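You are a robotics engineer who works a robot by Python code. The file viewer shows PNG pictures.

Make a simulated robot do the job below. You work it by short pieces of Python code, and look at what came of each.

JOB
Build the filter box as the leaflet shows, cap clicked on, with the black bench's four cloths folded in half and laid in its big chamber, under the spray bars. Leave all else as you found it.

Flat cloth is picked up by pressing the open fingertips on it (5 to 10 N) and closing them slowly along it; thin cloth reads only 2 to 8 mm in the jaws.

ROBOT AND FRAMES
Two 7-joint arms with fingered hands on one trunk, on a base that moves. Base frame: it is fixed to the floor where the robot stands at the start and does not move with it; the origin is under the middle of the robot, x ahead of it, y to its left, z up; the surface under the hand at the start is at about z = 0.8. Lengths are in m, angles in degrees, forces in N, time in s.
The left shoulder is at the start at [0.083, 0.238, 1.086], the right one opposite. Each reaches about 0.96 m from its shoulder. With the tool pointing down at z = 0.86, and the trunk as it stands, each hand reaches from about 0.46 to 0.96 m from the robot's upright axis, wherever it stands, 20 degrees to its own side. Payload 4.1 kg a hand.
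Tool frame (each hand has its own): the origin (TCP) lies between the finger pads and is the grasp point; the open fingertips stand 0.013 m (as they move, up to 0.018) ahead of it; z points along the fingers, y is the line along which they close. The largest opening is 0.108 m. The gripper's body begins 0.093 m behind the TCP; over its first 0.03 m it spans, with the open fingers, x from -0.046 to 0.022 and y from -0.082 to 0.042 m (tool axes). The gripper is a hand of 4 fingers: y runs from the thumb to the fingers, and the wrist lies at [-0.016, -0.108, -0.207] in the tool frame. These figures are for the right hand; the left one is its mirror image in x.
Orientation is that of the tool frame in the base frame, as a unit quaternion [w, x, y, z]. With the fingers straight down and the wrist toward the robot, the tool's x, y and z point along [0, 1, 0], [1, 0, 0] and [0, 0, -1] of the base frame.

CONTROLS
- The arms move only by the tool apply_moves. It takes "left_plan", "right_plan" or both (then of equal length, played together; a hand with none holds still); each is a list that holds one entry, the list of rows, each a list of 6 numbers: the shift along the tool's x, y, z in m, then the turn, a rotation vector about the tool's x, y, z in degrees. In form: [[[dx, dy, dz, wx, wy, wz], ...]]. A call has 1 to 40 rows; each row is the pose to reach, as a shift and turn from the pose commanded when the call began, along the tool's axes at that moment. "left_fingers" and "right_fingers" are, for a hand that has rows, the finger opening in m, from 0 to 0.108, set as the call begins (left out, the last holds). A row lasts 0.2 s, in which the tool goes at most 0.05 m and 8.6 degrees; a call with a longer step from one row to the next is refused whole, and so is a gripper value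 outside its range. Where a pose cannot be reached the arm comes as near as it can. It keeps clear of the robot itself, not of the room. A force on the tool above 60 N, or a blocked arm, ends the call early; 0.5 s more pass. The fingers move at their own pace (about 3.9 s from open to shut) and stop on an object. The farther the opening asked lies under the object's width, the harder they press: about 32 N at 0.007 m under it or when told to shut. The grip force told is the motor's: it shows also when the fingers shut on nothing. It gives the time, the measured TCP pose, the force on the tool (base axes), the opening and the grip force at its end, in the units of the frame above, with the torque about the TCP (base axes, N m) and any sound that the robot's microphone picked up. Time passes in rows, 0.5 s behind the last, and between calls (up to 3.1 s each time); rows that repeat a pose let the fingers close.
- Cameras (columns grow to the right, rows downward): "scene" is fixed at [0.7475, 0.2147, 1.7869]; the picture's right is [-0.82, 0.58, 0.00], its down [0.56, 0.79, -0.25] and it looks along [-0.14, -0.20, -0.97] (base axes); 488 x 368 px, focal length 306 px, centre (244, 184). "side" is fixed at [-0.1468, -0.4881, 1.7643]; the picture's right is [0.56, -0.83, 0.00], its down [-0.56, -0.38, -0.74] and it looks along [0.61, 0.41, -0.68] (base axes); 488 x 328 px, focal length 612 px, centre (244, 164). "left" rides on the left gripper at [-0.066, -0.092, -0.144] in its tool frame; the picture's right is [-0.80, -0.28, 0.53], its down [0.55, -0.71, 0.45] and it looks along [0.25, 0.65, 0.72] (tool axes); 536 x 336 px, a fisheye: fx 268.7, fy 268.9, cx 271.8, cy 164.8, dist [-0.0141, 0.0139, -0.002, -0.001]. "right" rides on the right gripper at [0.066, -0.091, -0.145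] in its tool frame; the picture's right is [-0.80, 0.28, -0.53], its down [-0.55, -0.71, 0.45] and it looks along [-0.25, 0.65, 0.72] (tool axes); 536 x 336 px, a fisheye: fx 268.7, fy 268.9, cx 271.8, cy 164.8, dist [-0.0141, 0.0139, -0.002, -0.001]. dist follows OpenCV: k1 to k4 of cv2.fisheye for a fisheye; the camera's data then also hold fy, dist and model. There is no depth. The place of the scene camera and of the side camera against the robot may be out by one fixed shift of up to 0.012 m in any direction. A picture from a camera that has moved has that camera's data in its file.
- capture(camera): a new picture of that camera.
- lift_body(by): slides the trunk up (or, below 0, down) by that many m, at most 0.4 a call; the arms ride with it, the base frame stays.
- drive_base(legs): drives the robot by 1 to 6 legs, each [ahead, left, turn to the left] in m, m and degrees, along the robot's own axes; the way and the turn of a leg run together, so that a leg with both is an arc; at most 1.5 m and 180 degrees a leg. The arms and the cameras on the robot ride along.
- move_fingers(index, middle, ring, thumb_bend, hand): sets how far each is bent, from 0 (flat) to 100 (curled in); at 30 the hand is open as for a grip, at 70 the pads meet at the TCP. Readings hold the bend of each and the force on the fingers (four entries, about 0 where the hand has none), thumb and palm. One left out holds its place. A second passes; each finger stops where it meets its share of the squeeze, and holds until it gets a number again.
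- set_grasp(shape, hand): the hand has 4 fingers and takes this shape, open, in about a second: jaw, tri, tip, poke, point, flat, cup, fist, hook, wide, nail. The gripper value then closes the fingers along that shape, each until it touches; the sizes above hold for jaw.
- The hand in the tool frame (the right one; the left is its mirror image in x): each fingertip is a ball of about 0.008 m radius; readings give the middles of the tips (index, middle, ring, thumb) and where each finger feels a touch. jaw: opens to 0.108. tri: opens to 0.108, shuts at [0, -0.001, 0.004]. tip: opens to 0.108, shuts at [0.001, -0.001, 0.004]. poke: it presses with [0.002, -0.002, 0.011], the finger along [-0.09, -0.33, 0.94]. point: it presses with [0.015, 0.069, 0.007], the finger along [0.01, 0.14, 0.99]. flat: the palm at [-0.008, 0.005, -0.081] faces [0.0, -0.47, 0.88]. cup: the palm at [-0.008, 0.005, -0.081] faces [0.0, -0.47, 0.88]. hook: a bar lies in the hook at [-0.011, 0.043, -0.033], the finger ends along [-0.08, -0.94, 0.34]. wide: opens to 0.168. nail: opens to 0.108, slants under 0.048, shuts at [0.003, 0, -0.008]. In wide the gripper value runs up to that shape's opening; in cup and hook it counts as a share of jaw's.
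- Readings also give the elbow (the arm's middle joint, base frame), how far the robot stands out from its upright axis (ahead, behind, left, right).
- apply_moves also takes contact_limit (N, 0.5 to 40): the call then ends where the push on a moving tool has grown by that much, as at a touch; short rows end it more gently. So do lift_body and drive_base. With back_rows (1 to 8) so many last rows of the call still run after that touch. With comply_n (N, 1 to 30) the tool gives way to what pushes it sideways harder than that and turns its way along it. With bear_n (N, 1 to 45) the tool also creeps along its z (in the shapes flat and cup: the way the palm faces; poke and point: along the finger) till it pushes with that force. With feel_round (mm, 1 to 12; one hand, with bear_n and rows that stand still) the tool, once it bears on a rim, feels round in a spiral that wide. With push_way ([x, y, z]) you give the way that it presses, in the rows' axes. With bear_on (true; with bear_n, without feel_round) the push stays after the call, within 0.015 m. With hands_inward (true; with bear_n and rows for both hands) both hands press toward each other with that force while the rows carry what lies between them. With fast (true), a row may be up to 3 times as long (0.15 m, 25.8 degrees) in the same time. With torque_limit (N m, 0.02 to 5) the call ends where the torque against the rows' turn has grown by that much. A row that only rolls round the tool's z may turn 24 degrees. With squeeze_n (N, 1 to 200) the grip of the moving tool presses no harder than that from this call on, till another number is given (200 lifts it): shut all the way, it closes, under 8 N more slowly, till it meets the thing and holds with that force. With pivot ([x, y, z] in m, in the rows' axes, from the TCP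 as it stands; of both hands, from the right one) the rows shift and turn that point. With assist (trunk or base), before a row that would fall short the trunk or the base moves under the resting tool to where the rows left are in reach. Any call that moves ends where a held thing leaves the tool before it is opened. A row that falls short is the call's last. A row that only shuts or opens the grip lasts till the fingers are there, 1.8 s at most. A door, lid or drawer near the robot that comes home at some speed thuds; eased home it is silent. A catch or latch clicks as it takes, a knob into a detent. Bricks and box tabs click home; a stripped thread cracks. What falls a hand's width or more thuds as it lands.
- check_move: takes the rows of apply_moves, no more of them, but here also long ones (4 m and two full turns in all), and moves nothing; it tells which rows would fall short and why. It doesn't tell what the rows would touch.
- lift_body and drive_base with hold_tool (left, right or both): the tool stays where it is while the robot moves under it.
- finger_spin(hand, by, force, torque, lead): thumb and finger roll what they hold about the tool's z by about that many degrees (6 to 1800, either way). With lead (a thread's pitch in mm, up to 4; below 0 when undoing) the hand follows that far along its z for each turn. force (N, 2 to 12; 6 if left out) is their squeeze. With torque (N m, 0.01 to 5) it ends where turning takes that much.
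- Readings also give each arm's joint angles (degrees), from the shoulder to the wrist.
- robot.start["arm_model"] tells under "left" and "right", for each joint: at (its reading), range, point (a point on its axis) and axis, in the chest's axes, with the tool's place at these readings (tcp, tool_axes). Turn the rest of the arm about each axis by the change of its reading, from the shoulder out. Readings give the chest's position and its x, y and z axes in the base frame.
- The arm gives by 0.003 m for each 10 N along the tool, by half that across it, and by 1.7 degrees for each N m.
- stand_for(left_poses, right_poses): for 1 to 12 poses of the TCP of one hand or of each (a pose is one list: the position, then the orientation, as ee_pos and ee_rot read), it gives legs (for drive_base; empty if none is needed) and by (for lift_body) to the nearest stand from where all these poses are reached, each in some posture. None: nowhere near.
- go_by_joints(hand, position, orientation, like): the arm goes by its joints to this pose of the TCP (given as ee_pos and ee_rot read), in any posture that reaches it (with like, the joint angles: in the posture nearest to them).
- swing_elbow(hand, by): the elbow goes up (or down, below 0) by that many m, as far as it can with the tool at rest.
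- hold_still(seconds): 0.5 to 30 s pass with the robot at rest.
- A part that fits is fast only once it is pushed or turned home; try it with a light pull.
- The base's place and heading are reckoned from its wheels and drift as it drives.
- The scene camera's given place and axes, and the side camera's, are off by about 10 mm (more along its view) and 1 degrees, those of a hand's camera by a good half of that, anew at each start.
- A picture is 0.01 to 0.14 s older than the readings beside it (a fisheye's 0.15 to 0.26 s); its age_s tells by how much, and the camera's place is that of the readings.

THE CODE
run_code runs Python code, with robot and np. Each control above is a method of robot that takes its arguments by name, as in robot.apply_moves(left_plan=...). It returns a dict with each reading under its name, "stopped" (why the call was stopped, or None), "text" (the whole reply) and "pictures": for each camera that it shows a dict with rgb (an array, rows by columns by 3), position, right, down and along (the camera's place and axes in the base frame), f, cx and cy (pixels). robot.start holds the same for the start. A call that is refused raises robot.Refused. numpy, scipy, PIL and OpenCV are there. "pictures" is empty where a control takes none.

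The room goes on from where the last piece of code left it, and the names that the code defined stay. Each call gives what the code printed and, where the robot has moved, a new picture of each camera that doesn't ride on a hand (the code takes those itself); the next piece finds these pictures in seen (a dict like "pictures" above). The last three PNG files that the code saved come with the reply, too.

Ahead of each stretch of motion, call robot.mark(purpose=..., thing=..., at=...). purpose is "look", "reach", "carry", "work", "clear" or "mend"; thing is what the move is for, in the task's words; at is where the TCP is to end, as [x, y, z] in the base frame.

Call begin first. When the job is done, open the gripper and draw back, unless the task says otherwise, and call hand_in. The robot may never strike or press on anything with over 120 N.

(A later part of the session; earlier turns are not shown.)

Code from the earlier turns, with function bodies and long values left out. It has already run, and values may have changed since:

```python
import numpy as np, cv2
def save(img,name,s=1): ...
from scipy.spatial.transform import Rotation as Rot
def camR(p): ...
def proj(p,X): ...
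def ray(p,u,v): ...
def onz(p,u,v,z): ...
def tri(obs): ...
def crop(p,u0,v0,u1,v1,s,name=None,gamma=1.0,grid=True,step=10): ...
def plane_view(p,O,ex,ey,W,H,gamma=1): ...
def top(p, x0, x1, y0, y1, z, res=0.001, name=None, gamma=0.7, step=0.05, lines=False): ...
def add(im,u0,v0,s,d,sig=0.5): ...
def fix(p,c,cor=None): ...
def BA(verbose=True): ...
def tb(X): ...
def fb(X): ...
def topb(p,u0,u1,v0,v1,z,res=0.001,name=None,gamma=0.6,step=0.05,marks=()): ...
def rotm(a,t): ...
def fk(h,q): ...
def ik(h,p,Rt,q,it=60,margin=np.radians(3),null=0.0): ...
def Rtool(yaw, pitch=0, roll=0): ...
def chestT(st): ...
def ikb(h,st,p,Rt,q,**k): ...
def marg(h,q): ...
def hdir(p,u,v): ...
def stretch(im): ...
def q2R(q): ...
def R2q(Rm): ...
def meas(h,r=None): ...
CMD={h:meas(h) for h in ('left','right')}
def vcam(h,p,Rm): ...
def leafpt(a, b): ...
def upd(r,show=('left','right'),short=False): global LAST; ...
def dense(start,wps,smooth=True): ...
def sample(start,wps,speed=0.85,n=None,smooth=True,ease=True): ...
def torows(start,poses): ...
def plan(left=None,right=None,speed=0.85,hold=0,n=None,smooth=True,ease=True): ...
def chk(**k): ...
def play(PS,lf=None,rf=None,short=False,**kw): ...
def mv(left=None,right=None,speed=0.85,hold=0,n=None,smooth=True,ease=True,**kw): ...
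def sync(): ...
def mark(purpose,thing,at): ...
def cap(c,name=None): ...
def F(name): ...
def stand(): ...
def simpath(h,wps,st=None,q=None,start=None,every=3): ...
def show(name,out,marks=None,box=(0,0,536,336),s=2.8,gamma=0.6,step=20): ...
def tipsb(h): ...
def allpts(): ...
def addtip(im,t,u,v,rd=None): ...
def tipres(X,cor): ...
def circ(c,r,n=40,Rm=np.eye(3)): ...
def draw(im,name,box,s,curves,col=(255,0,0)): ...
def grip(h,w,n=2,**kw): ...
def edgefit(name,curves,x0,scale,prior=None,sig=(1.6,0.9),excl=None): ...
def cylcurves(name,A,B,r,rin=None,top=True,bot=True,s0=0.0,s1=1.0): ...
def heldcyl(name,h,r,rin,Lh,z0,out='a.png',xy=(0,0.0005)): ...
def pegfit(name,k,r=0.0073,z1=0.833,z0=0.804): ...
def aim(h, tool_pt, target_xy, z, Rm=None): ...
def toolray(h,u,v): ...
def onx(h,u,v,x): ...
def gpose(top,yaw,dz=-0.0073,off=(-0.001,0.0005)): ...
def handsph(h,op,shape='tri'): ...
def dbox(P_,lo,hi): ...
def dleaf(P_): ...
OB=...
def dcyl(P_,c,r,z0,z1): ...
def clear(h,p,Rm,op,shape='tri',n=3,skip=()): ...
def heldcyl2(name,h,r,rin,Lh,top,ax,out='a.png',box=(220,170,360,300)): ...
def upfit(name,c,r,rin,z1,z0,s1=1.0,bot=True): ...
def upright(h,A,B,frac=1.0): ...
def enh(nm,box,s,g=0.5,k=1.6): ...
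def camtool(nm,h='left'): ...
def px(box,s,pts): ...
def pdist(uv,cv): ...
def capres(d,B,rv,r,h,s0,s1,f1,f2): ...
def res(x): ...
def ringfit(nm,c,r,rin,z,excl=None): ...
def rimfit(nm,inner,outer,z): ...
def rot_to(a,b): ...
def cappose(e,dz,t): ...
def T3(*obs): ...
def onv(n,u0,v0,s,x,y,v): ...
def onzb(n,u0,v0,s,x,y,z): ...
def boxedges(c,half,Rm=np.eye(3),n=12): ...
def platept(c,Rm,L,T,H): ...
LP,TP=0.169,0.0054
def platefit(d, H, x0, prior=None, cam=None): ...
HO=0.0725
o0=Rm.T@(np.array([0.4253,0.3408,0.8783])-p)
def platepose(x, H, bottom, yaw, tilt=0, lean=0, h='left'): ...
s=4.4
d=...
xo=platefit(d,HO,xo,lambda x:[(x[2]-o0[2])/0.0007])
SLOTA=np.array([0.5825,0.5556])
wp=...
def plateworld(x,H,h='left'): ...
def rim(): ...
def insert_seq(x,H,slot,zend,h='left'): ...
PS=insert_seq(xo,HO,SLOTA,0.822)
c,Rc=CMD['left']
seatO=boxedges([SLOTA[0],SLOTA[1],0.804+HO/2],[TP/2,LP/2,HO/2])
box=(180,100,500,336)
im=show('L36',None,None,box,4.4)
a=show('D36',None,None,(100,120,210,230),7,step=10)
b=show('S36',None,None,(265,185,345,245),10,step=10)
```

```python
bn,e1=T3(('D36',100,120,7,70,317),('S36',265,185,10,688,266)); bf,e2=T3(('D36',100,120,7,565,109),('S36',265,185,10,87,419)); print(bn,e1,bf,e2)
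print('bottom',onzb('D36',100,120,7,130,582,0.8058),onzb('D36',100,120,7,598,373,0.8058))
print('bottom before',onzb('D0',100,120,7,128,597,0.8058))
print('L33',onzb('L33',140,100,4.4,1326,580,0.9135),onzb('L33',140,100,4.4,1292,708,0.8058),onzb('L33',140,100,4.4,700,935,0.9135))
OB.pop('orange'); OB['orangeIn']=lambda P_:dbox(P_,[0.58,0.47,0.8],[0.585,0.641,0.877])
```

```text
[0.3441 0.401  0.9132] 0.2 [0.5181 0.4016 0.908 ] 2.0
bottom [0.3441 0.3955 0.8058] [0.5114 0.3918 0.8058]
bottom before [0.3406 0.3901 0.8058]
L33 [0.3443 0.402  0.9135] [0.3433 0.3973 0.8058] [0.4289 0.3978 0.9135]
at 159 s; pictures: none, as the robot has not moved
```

```python
HB=0.108
RBp=Rtool(-91.2,3); topB=np.array([0.4285,0.3993,0.9135])
g=topB-RBp@[0,-0.001,-0.008]
mark('reach','blue plate',g)
mv(left=[([0.53,0.50,0.975],Rtool(-30)),([g[0]+0.008,g[1]+0.008,0.97],Rtool(-86,3)),(g-RBp@[0,0,0.034],RBp)],hold=1,lf=0.022)
cap('left','L37')
mB=boxedges(topB+RBp@[0,0,HB/2],[LP/2,TP/2,HB/2],RBp)
box=(140,100,480,336); im=show('L37',None,tipsb('left'),box,4.4); save(draw(im,'L37',box,4.4,mB),'a.png')
```

```text
t 161.8 stopped: None
  TEXT: left joints allow a turn about the tool's z of: [140.0, -140.0]
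  left p [0.4279 0.3995 0.9384] yaw -91.3 z [-0.008 -0.058 -0.998] F [ 0.6  0.4 -1. ] T [-0.08 -0.05  0.04] open 0.0205 grip 0.0 [0.0, 0.0, 0.0, 0.0, 0.0, 0.0]
    q [36.9, 49.7, -28.3, 105.8, 101.1, -91.2, -61.8] elbow [0.109 0.571 1.087] tips [[-0.0102, 0.0192, 0.0039], [0.0099, 0.0194, 0.0057], [0.0272, -0.0069, -0.0599], [0.0015, -0.0187, 0.0024]] chest z 1.2621
at 162 s; pictures: scene, side, a.png
```

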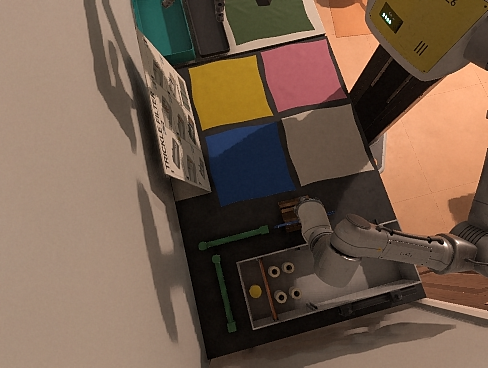

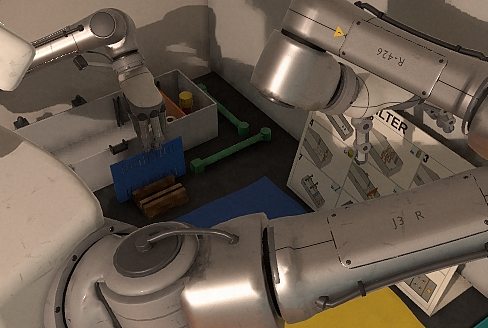

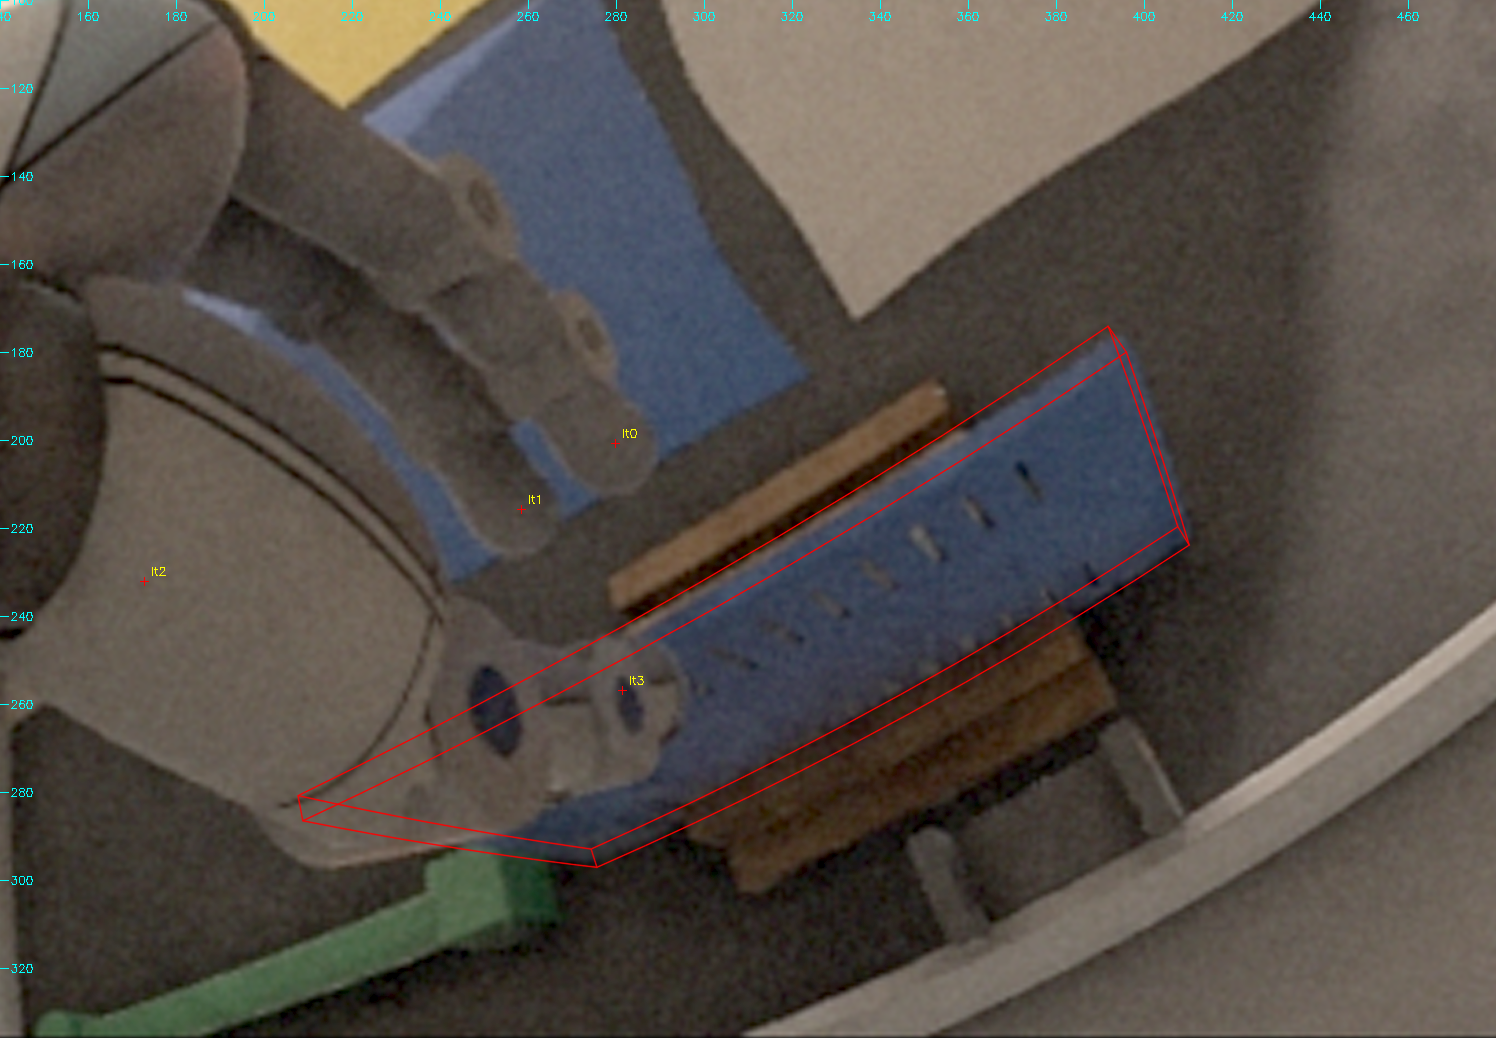

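```python
topB=np.array([0.4280,0.4006,0.9135])
t,Rc=aim('left',[0,-0.0012,-0.008],topB[:2],0.9055)
mv(left=[(t,Rc)],speed=0.3,short=True)
grip('left',0.0,n=2)
cap('left','L38')
mB=boxedges(topB+RBp@[0,0,HB/2],[LP/2,TP/2,HB/2],RBp)
box=(140,100,480,336); im=show('L38',None,None,box,4.4); save(draw(im,'L38',box,4.4,mB),'a.png')
```

```text
t 162.9 stopped: None
  TEXT: left joints allow a turn about the tool's z of: [140.0, -140.0]
  left p [0.4279 0.3985 0.9054] yaw -91.2 z [-0.011 -0.057 -0.998] F [ 0.8 -1.4 -0.2] T [ 0.3  -0.07  0.05] open 0.0205 grip 0.1 [0.0, 0.0, 0.0, 0.1, 0.1, 0.1]
t 164.6 stopped: None
  TEXT: left joints allow a turn about the tool's z of: [140.0, -140.0]
  left p [0.4279 0.3984 0.9052] yaw -91.2 z [-0.011 -0.057 -0.998] F [ 1.  -1.4  0.3] T [ 0.24 -0.07 -0.01] open 0.0 grip 31.8 [13.6, 15.6, 0.0, 0.0, 28.8, 0.0]
    q [35.1, 48.2, -30.0, 103.8, 98.4, -89.6, -64.6] elbow [0.106 0.564 1.073] tips [[-0.0081, 0.0074, 0.0042], [0.0076, 0.0063, 0.0031], [0.0267, -0.0067, -0.0655], [-0.0005, -0.0075, 0.0031]] chest z 1.2621
at 165 s; pictures: scene, side, a.png
```

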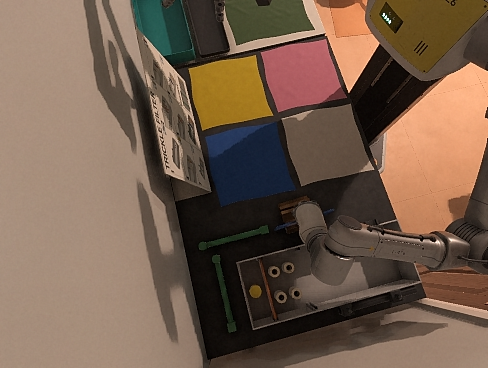

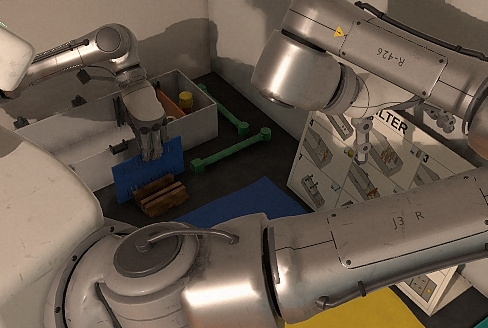

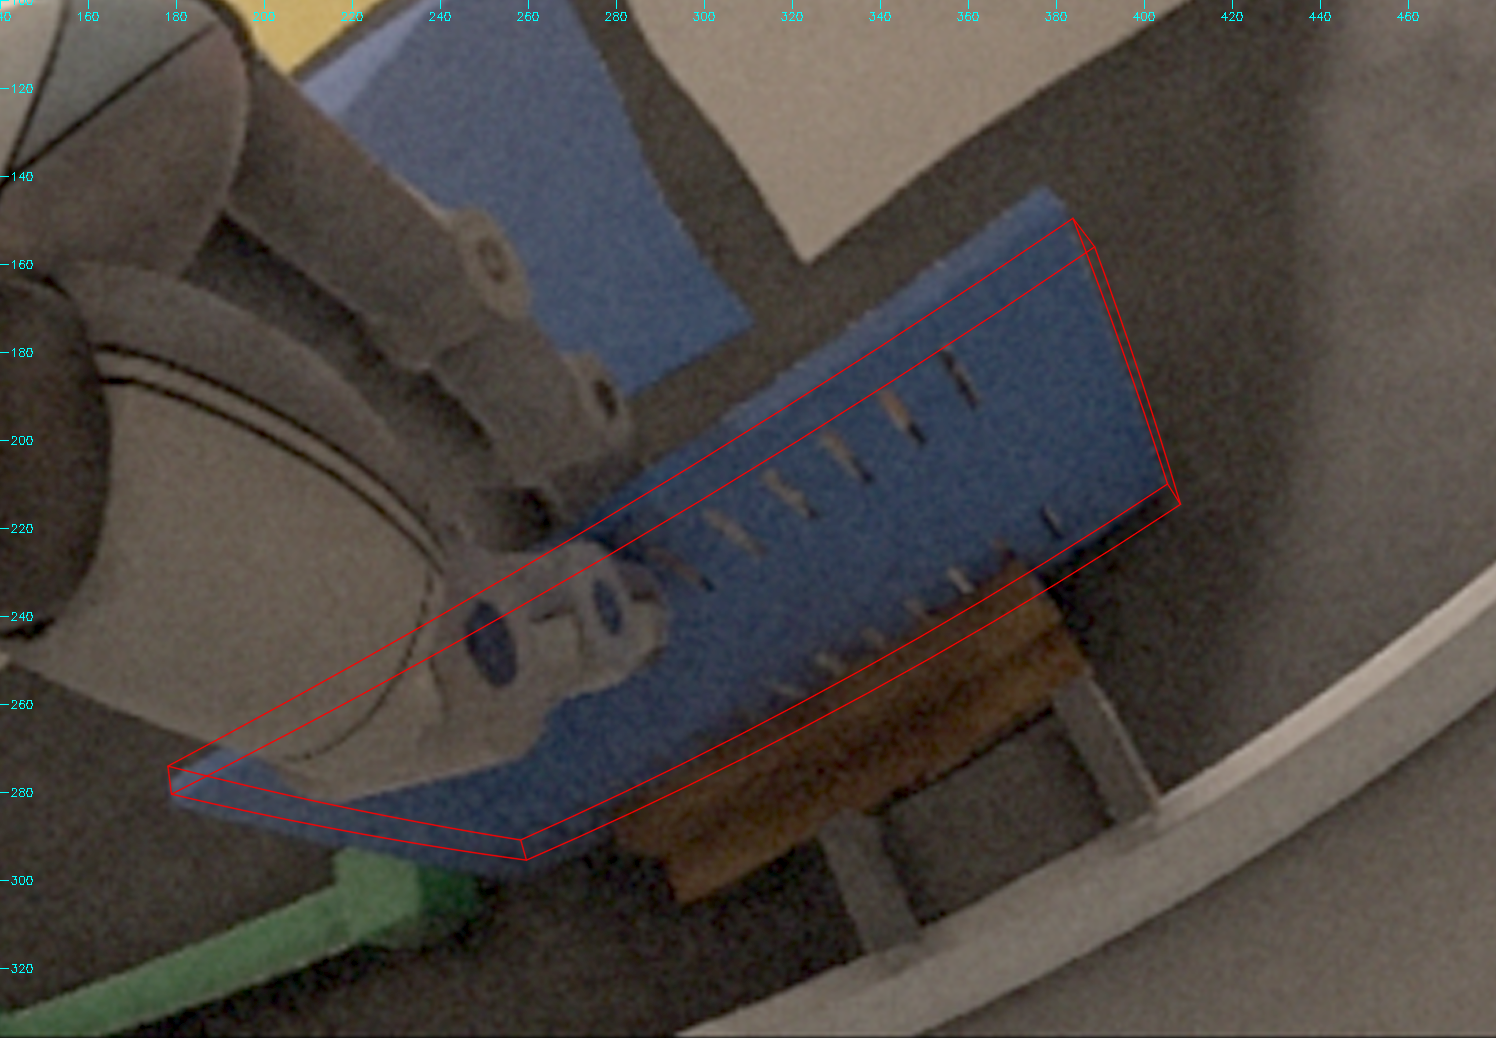

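```python
b=(140,100); s=4.4
p,Rm=meas('left'); o0=Rm.T@(topB-p); print(o0)
d=[((-1,1,0),None,px(b,s,[(1046,185)])),((-1,-1,0),None,px(b,s,[(1068,210)])),((1,-1,1),None,px(b,s,[(530,876)])),((1,-1,0),None,px(b,s,[(172,803)])),
   ((-1,1,0),(1,1,0),px(b,s,[(920,273),(730,408),(600,500)])),((-1,-1,0),(-1,-1,1),px(b,s,[(1100,290),(1150,430)]))]
xb=platefit(d,HB,np.r_[o0,0,0,0],lambda x:[(x[2]-o0[2])/0.0007])
Rp=Rm@Rot.from_rotvec(xb[3:]).as_matrix(); bot=p+Rm@xb[:3]+Rp@[0,0,HB]; print(bot,'\n',Rp.round(3))
yw=np.degrees(np.arctan2(Rp[1,1],Rp[0,1])); ln=-np.degrees(np.arcsin(Rp[1,2])); tl=np.degrees(np.arcsin(Rp[2,0])); print(yw,ln,tl)
mark('carry','blue plate',[0.473,0.5556,0.904])
PS=[platepose(xb,HB,bot+[0,0,0.001],yw-1,tl,ln*0.6),platepose(xb,HB,bot+[0,0.0003,0.004],yw-2,tl*0.5,0.5)]+[platepose(xb,HB,bot+[0,0.0004,z],yw-2,0,0) for z in (0.009,0.016,0.025,0.037)]
r=play({'left':PS})
cap('left','L39'); cap('side','D39')
show('L39','a.png',None,(140,100,480,336),4.4); show('D39','b.png',None,(100,120,210,230),7,step=10);
```

```text
[-3.53226694e-05 -1.75370821e-03 -8.41326402e-03]
rms 0.48 origin [-0.0014  0.0002 -0.0086] rot [ 1.52  0.64 -3.16] sd [0.0003 0.0003 0.0004] [0.35 0.26 0.23]
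[0.42666165 0.3954664  0.80590749] 
 [[ 0.999  0.034  0.001]
 [ 0.034 -0.999 -0.03 ]
 [-0.001  0.03  -1.   ]]
-88.05464976493514 1.7209057153489802 -0.029322970110066945
t 166.3 stopped: None
  TEXT: left joints allow a turn about the tool's z of: [140.0, -140.0]
  left p [0.4279 0.3957 0.9422] yaw -93.4 z [-0.017 -0.035 -0.999] F [-0.3 -1.2 -2.2] T [ 0.13 -0.14  0.07] open 0.0 grip 32.5 [14.3, 14.2, 0.0, 0.0, 28.6, 0.1]
    q [38.2, 49.4, -29.3, 106.1, 101.0, -92.6, -61.7] elbow [0.117 0.57  1.09 ] tips [[-0.0078, 0.0085, 0.0043], [0.0096, 0.0058, 0.0044], [0.0265, -0.0041, -0.0715], [-0.0005, -0.0075, 0.0031]] chest z 1.262
at 166 s; pictures: scene, side, a.png, b.png
```

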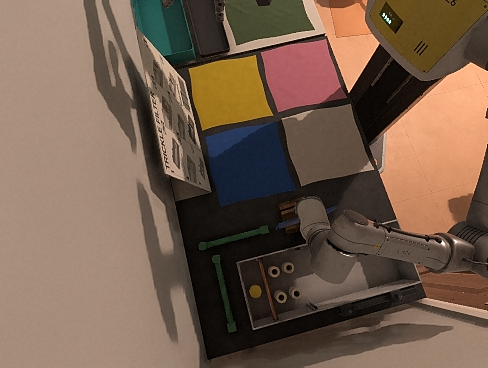

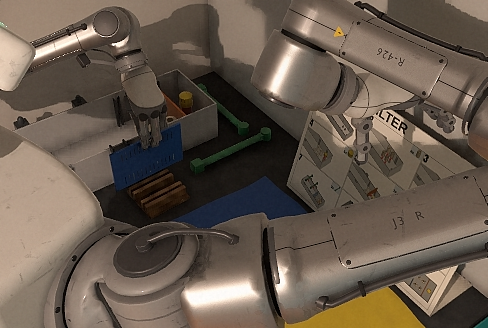

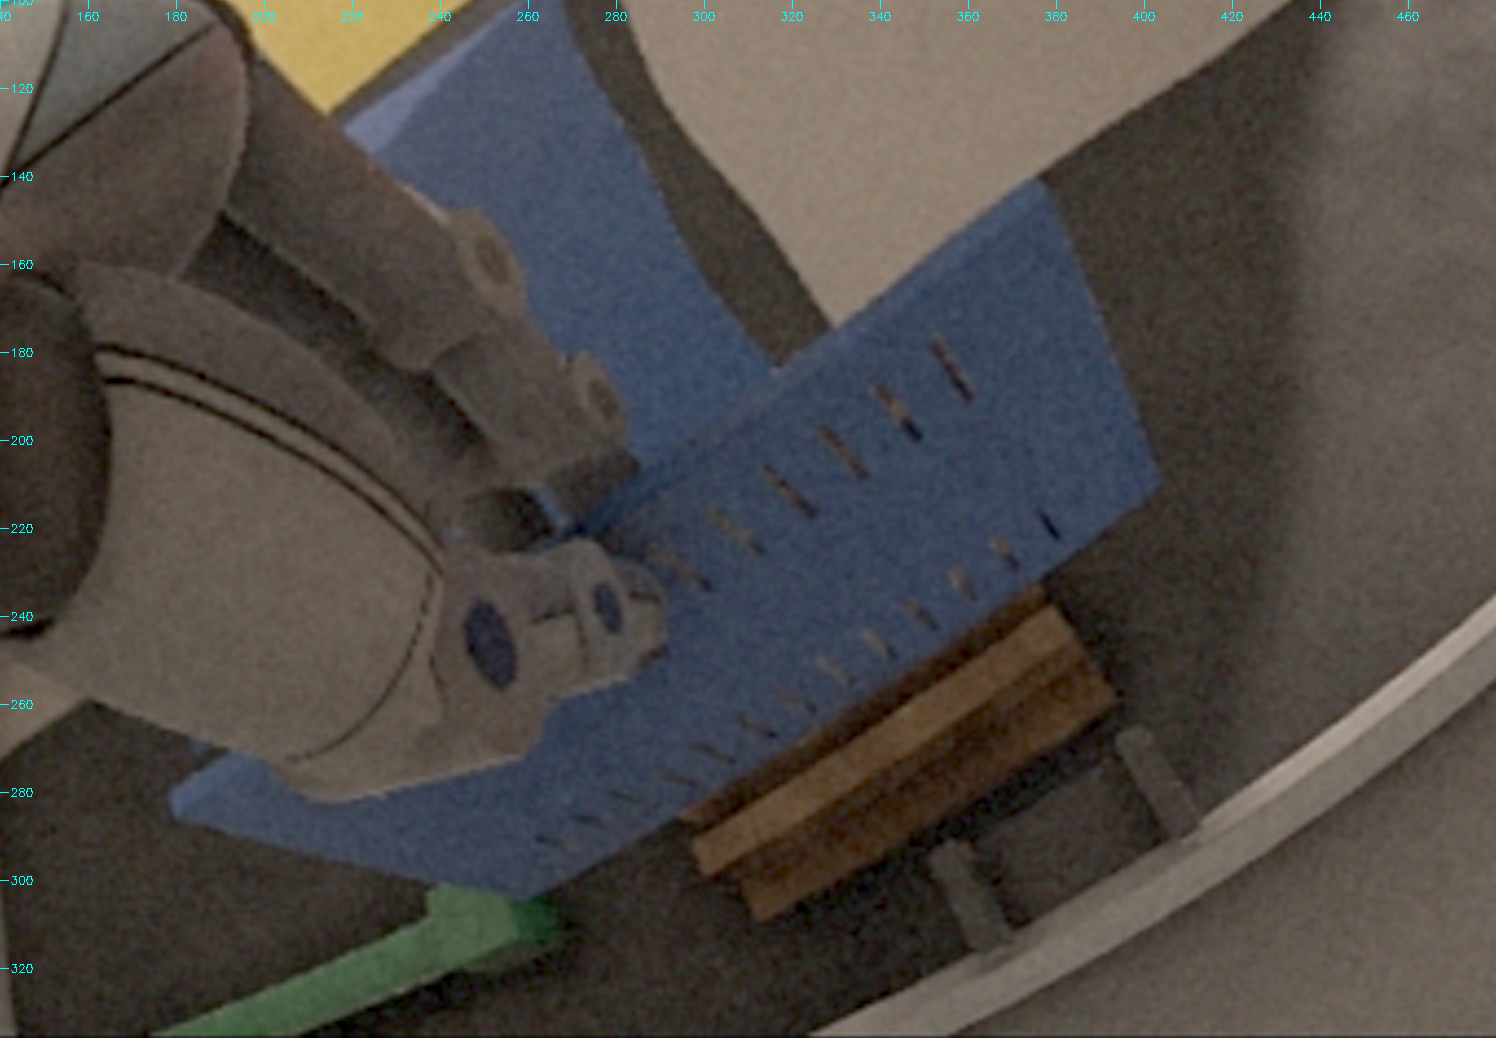

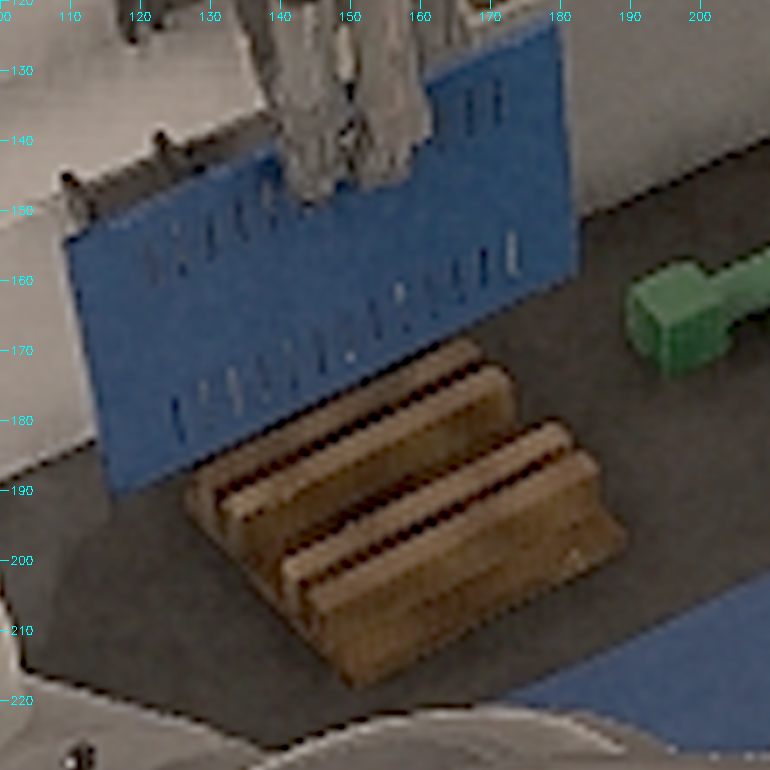

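```python
d=[((-1,1,0),None,px(b,s,[(1036,176)])),((-1,-1,1),None,px(b,s,[(1162,486)])),((1,-1,1),None,px(b,s,[(528,899)])),((1,-1,0),None,px(b,s,[(172,817)])),((1,1,0),None,px(b,s,[(169,791)])),
   ((-1,1,0),(1,1,0),px(b,s,[(940,248),(840,326)])),((-1,-1,0),(-1,-1,1),px(b,s,[(1085,275),(1130,400)])),((-1,-1,1),(1,-1,1),px(b,s,[(1040,581),(860,706),(690,812)]))]
xb=platefit(d,HB,xb,lambda x:[(x[2]-o0[2])/0.0007])
SLOTB=np.array([0.4729,0.5556])
wp=[platepose(xb,HB,[0.4267,0.395,0.915],-90),platepose(xb,HB,[0.435,0.425,0.938],-75),platepose(xb,HB,[0.468,0.54,0.938],-10),platepose(xb,HB,[SLOTB[0],SLOTB[1],0.917],0)]
chk(left=wp)
mv(left=wp,speed=0.7,hold=1)
cap('left','L40'); cap('side','D40'); cap('scene','S40')
def rim(): 
    return [np.linspace(a,b_,40) for a,b_ in (([0.4,0.4697,0.9005],[0.645,0.4697,0.9005]),([0.4,0.466,0.9005],[0.649,0.466,0.9005]),([0.4,0.6413,0.9005],[0.645,0.6413,0.9005]))]
box=(140,100,480,336); im=show('L40',None,None,box,4.4); save(im,'c.png'); save(draw(draw(im,'L40',box,4.4,plateworld(xb,HB)),'L40',box,4.4,rim(),(0,255,0)),'a.png')
box=(90,40,190,140); im=show('D40',None,None,box,9,step=10); save(draw(draw(im,'D40',box,9,plateworld(xb,HB)),'D40',box,9,rim(),(0,255,0)),'b.png')
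```

```text
rms 0.64 origin [-0.0017  0.0003 -0.008 ] rot [ 2.69  1.64 -5.59] sd [0.0003 0.0003 0.0003] [0.17 0.24 0.2 ]
16 rows: every row is in reach
left fingertips at the last pose, as now bent (base frame): [[0.644, 0.343, 1.012], [0.65, 0.359, 1.011], [0.647, 0.384, 1.085], [0.633, 0.357, 1.012]]
t 170.9 stopped: None
  TEXT: left joints allow a turn about the tool's z of: [190.0, -140.0]
  left p [0.4736 0.5575 1.0144] yaw -5.5 z [ 0.035 -0.037 -0.999] F [-0.2 -2.3 -1.8] T [ 0.27 -0.12  0.3 ] open 0.0 grip 31.7 [14.5, 14.1, 0.0, 0.2, 28.6, 0.1]
    q [28.5, 62.0, -20.0, 113.4, 64.1, -68.6, 15.0] elbow [0.028 0.606 1.122] tips [[-0.0078, 0.0085, 0.0043], [0.0096, 0.0058, 0.0044], [0.0265, -0.0041, -0.0715], [-0.0012, -0.0085, 0.0024]] chest z 1.2621
at 171 s; pictures: scene, side, c.png, a.png, b.png
```

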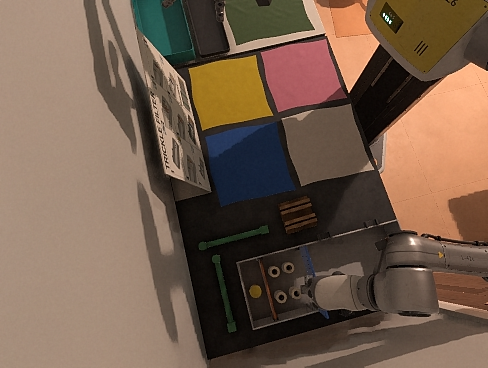

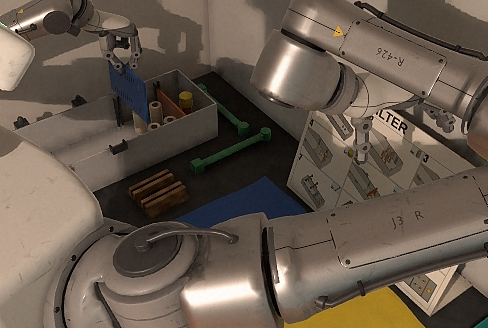

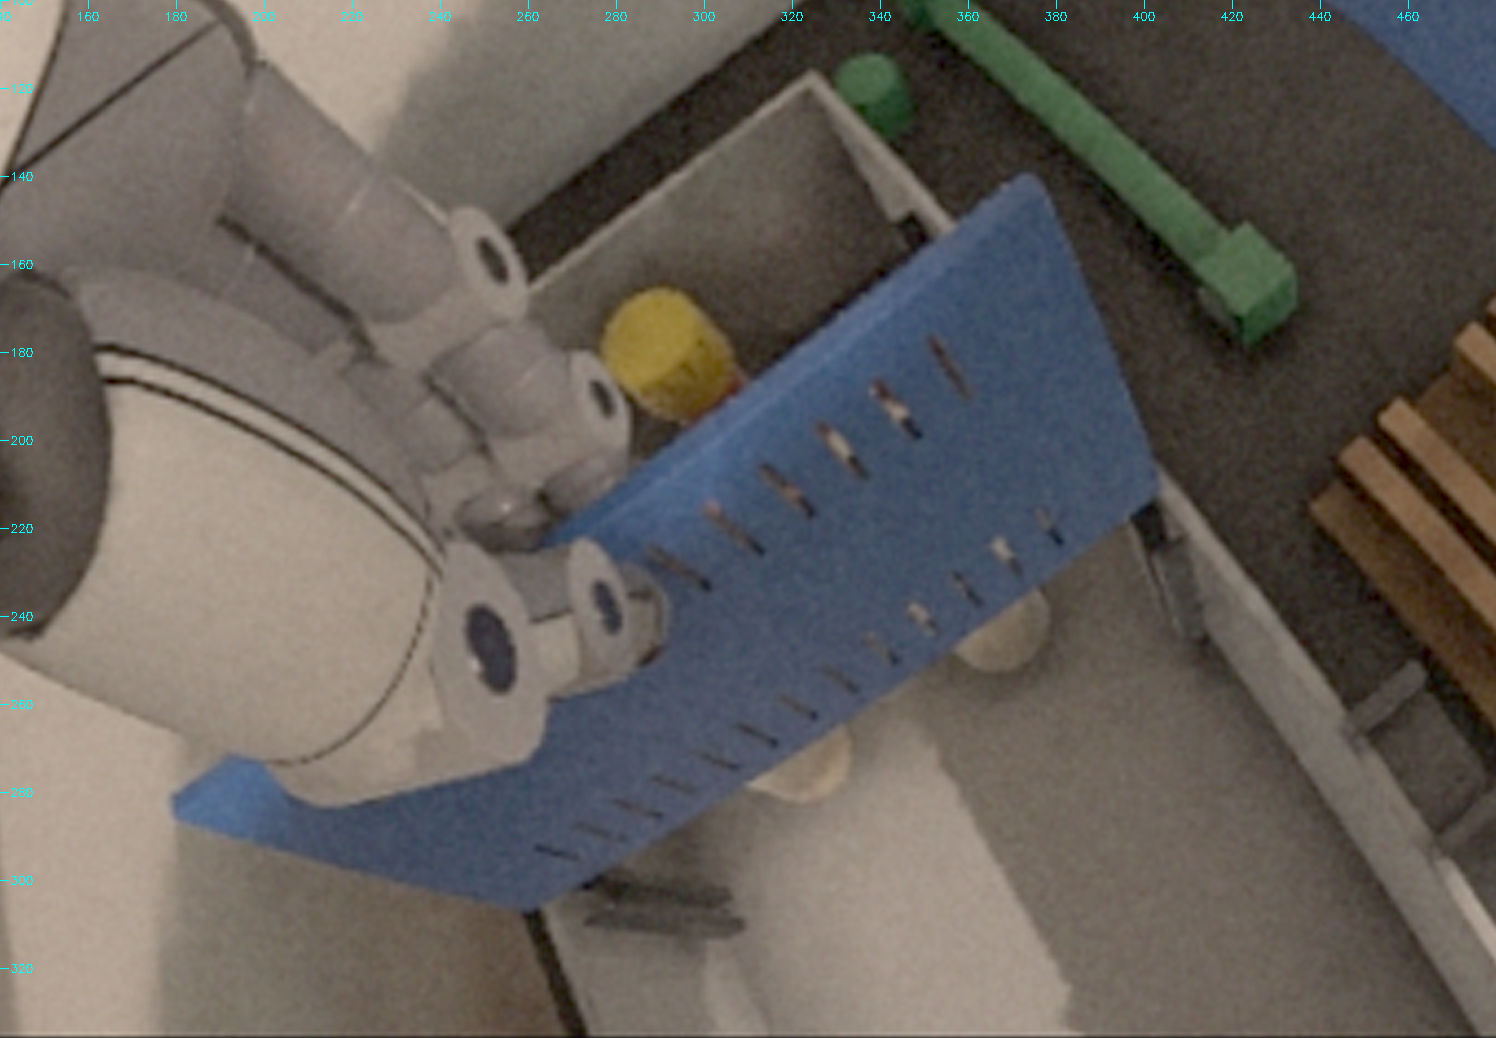

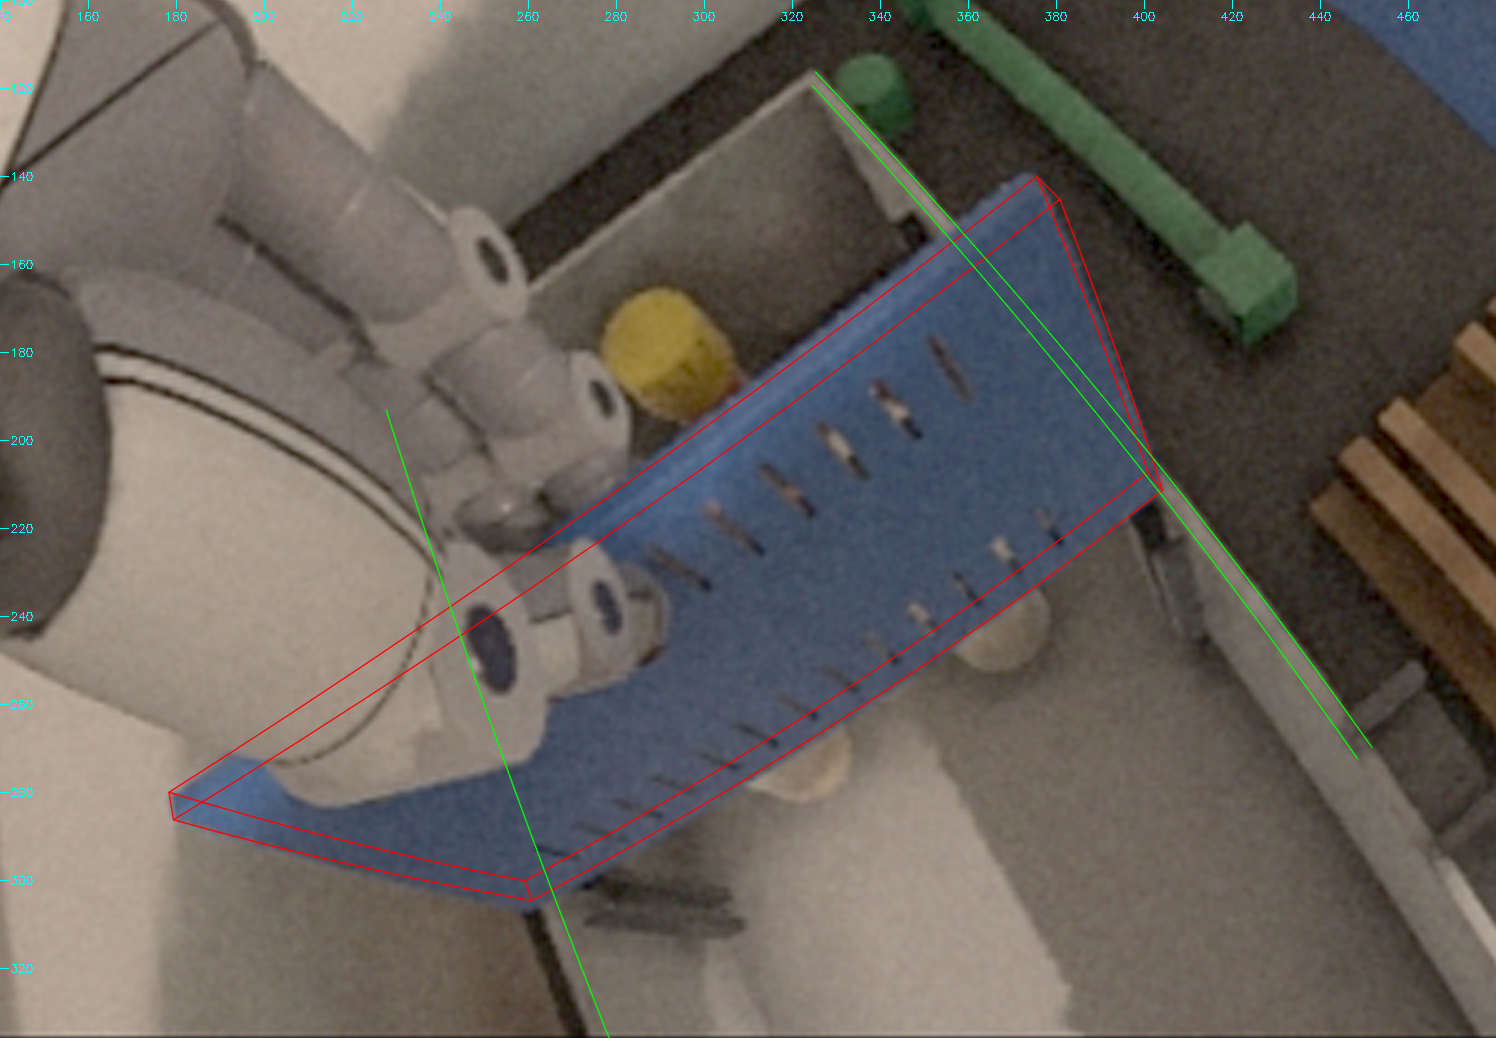

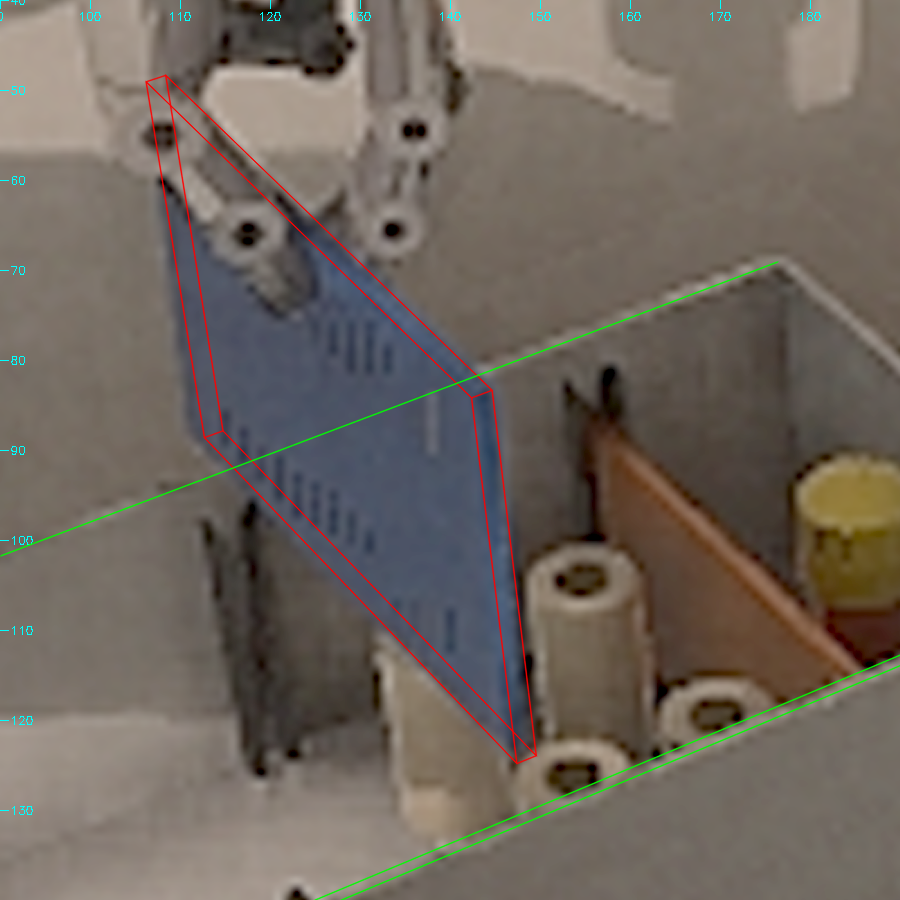

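```python
d=[((-1,1,0),None,px(b,s,[(1029,171)])),((-1,-1,1),None,px(b,s,[(1161,491)])),((1,-1,1),None,px(b,s,[(531,911)])),((1,-1,0),None,px(b,s,[(175,822)])),((1,1,0),None,px(b,s,[(171,797)])),
   ((-1,1,0),(1,1,0),px(b,s,[(950,232),(700,422),(560,527)])),((-1,-1,0),(-1,-1,1),px(b,s,[(1080,272),(1128,400)])),((-1,-1,1),(1,-1,1),px(b,s,[(1040,584),(860,714),(750,781)]))]
xb=platefit(d,HB,xb,lambda x:[(x[2]-o0[2])/0.0007])
PS=insert_seq(xb,HB,SLOTB,0.7995)
print(PS[-1][0],clear('left',*PS[-1],0.008,skip=('blue',)))
r=play({'left':PS},contact_limit=8)
p,Rm=meas('left'); print('bottom',p+Rm@xb[:3]+Rm@Rot.from_rotvec(xb[3:]).as_matrix()@[0,0,HB])
cap('left','L41'); cap('side','D41')
seatB=boxedges([SLOTB[0],SLOTB[1],0.804+HB/2],[TP/2,LP/2,HB/2])
box=(140,100,480,336); im=show('L41',None,None,box,4.4); save(draw(im,'L41',box,4.4,seatB),'a.png')
```

```text
rms 0.66 origin [-0.0017  0.0008 -0.0076] rot [ 3.72  1.85 -6.62] sd [0.0003 0.0003 0.0003] [0.17 0.24 0.2 ]
off [ 0.0005  0.0004 -0.0025] [ 0.34 -0.61 -0.03]
[0.47244671 0.55656315 0.90159374] [(0.0321, 'ring_p4', 'middle'), (0.0331, 'ring_p2', 'index'), (0.0573, 'ring_p3', 'middle')]
t 176.6 stopped: None
  TEXT: left joints allow a turn about the tool's z of: [180.0, -100.0]
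  left p [0.472  0.5563 0.9004] yaw -6.7 z [ 0.064 -0.035 -0.997] F [ 1.4 -0.9  1.6] T [ 0.18 -0.09  0.1 ] open 0.0 grip 31.6 [14.8, 12.9, 0.1, 0.0, 27.5, 0.0]
    q [20.7, 55.6, -24.1, 107.5, 55.8, -57.3, 8.4] elbow [0.009 0.579 1.065] tips [[-0.0078, 0.0085, 0.0043], [0.0098, 0.0056, 0.0038], [0.0265, -0.0041, -0.0715], [-0.0012, -0.0085, 0.0024]] chest z 1.2621
bottom [0.47230889 0.55491552 0.80006046]
at 177 s; pictures: scene, side, a.png
```

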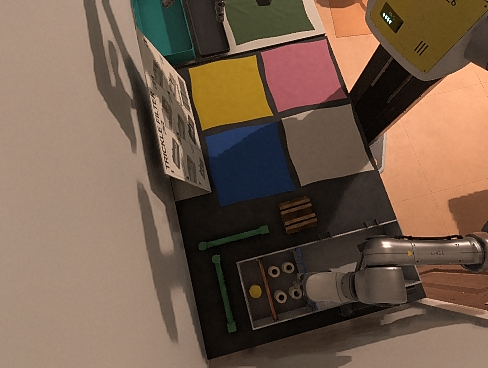

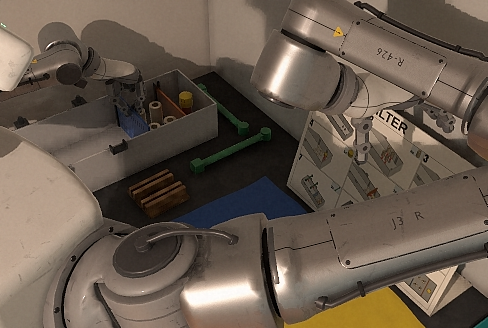

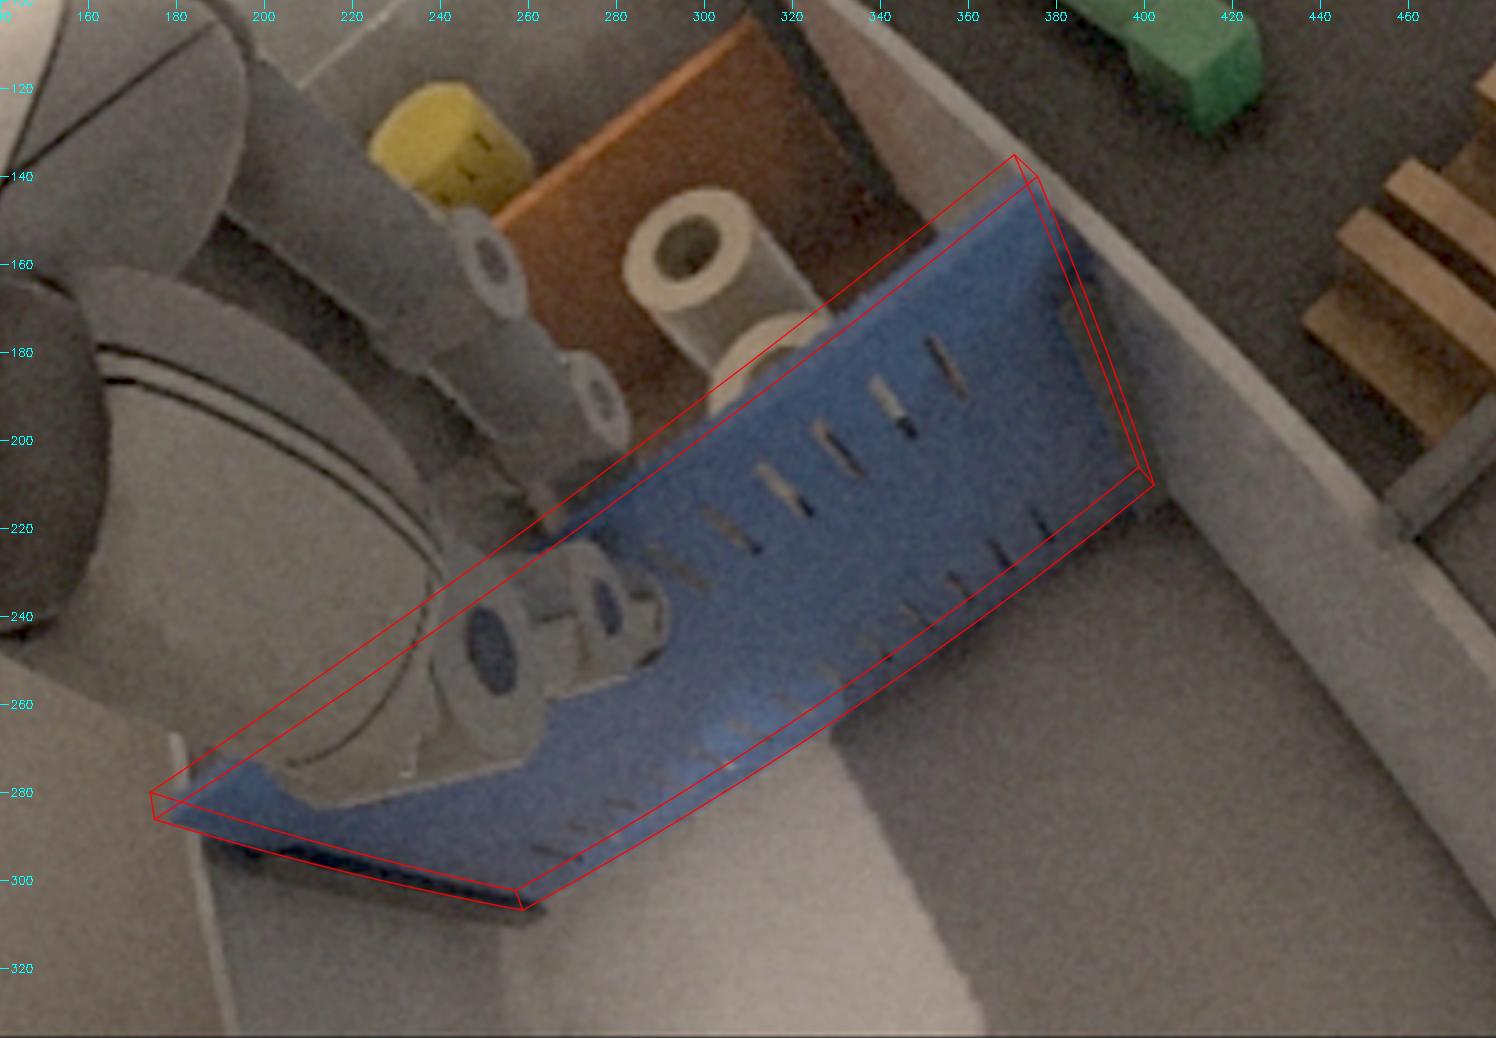

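```python
c,Rc=CMD['left']
mark('work','blue plate',c-[0,0,0.001])
r=mv(left=[(c-[0,0,0.005],Rc)],n=3,ease=False,contact_limit=8,hold=1,short=True)
z_seat=meas('left')[0][2]
mark('clear','blue plate',[c[0],c[1],0.97])
c2=CMD['left'][0].copy(); c2[2]=z_seat+0.002
play({'left':[(c2,Rc)]},short=True)
grip('left',0.022,n=1,short=True)
mv(left=[(c2+[0,0,0.03],Rc),(c2+[-0.02,-0.01,0.075],Rtool(-6))],speed=0.6,short=True)
cap('left','L42'); cap('side','D42'); cap('scene','S42')
seatB=boxedges([SLOTB[0],SLOTB[1],0.802+HB/2],[TP/2,LP/2,HB/2])
box=(90,60,230,160); im=show('D42',None,None,box,9,step=10); save(draw(im,'D42',box,9,seatB+boxedges([SLOTA[0],SLOTA[1],0.802+HO/2],[TP/2,LP/2,HO/2])),'b.png')
show('L42','a.png');
```

```text
t 178.2 stopped: stopped in row 4 (left hand): the force on the tool changed by as much as was asked; the commanded pose now lies on the row's line, as far along as the tool got
  TEXT: left joints allow a turn about the tool's z of: [180.0, -100.0] | stopped in row 4 (left hand): the force on the tool changed by as much as was asked; the commanded pose now lies on the row's line, as far along as the tool got
  left p [0.4724 0.5568 0.9004] yaw -6.7 z [ 0.068 -0.036 -0.997] F [ 0.5 -1.1  1.4] T [ 0.2  -0.21  0.11] open 0.0 grip 32.6 [14.9, 12.8, 0.0, 0.0, 27.5, 0.1]
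t 179.0 stopped: None
  TEXT: left joints allow a turn about the tool's z of: [180.0, -100.0]
  left p [0.4727 0.5569 0.9011] yaw -6.7 z [ 0.068 -0.036 -0.997] F [ 0.7 -1.5 -0.8] T [ 0.26 -0.19  0.16] open 0.0 grip 31.4 [14.9, 12.6, 0.1, 0.0, 27.1, 0.0]
t 180.6 stopped: None
  TEXT: left joints allow a turn about the tool's z of: [180.0, -100.0]
  left p [0.4726 0.5569 0.9016] yaw -6.7 z [ 0.068 -0.036 -0.997] F [ 0.6 -1.5  0.5] T [ 0.26 -0.14  0.18] open 0.0228 grip 0.1 [0.1, 0.0, 0.0, 0.0, 0.1, 0.0]
t 181.7 stopped: None
  TEXT: left joints allow a turn about the tool's z of: [190.0, -80.0]
  left p [0.4519 0.5464 0.9772] yaw -6.0 z [ 0.001  0.004 -1.   ] F [ 0.5 -1.2 -0.7] T [ 0.26 -0.01  0.01] open 0.0228 grip 0.1 [0.0, 0.0, 0.0, 0.0, 0.0, 0.0]
at 182 s; pictures: scene, side, b.png, a.png
```

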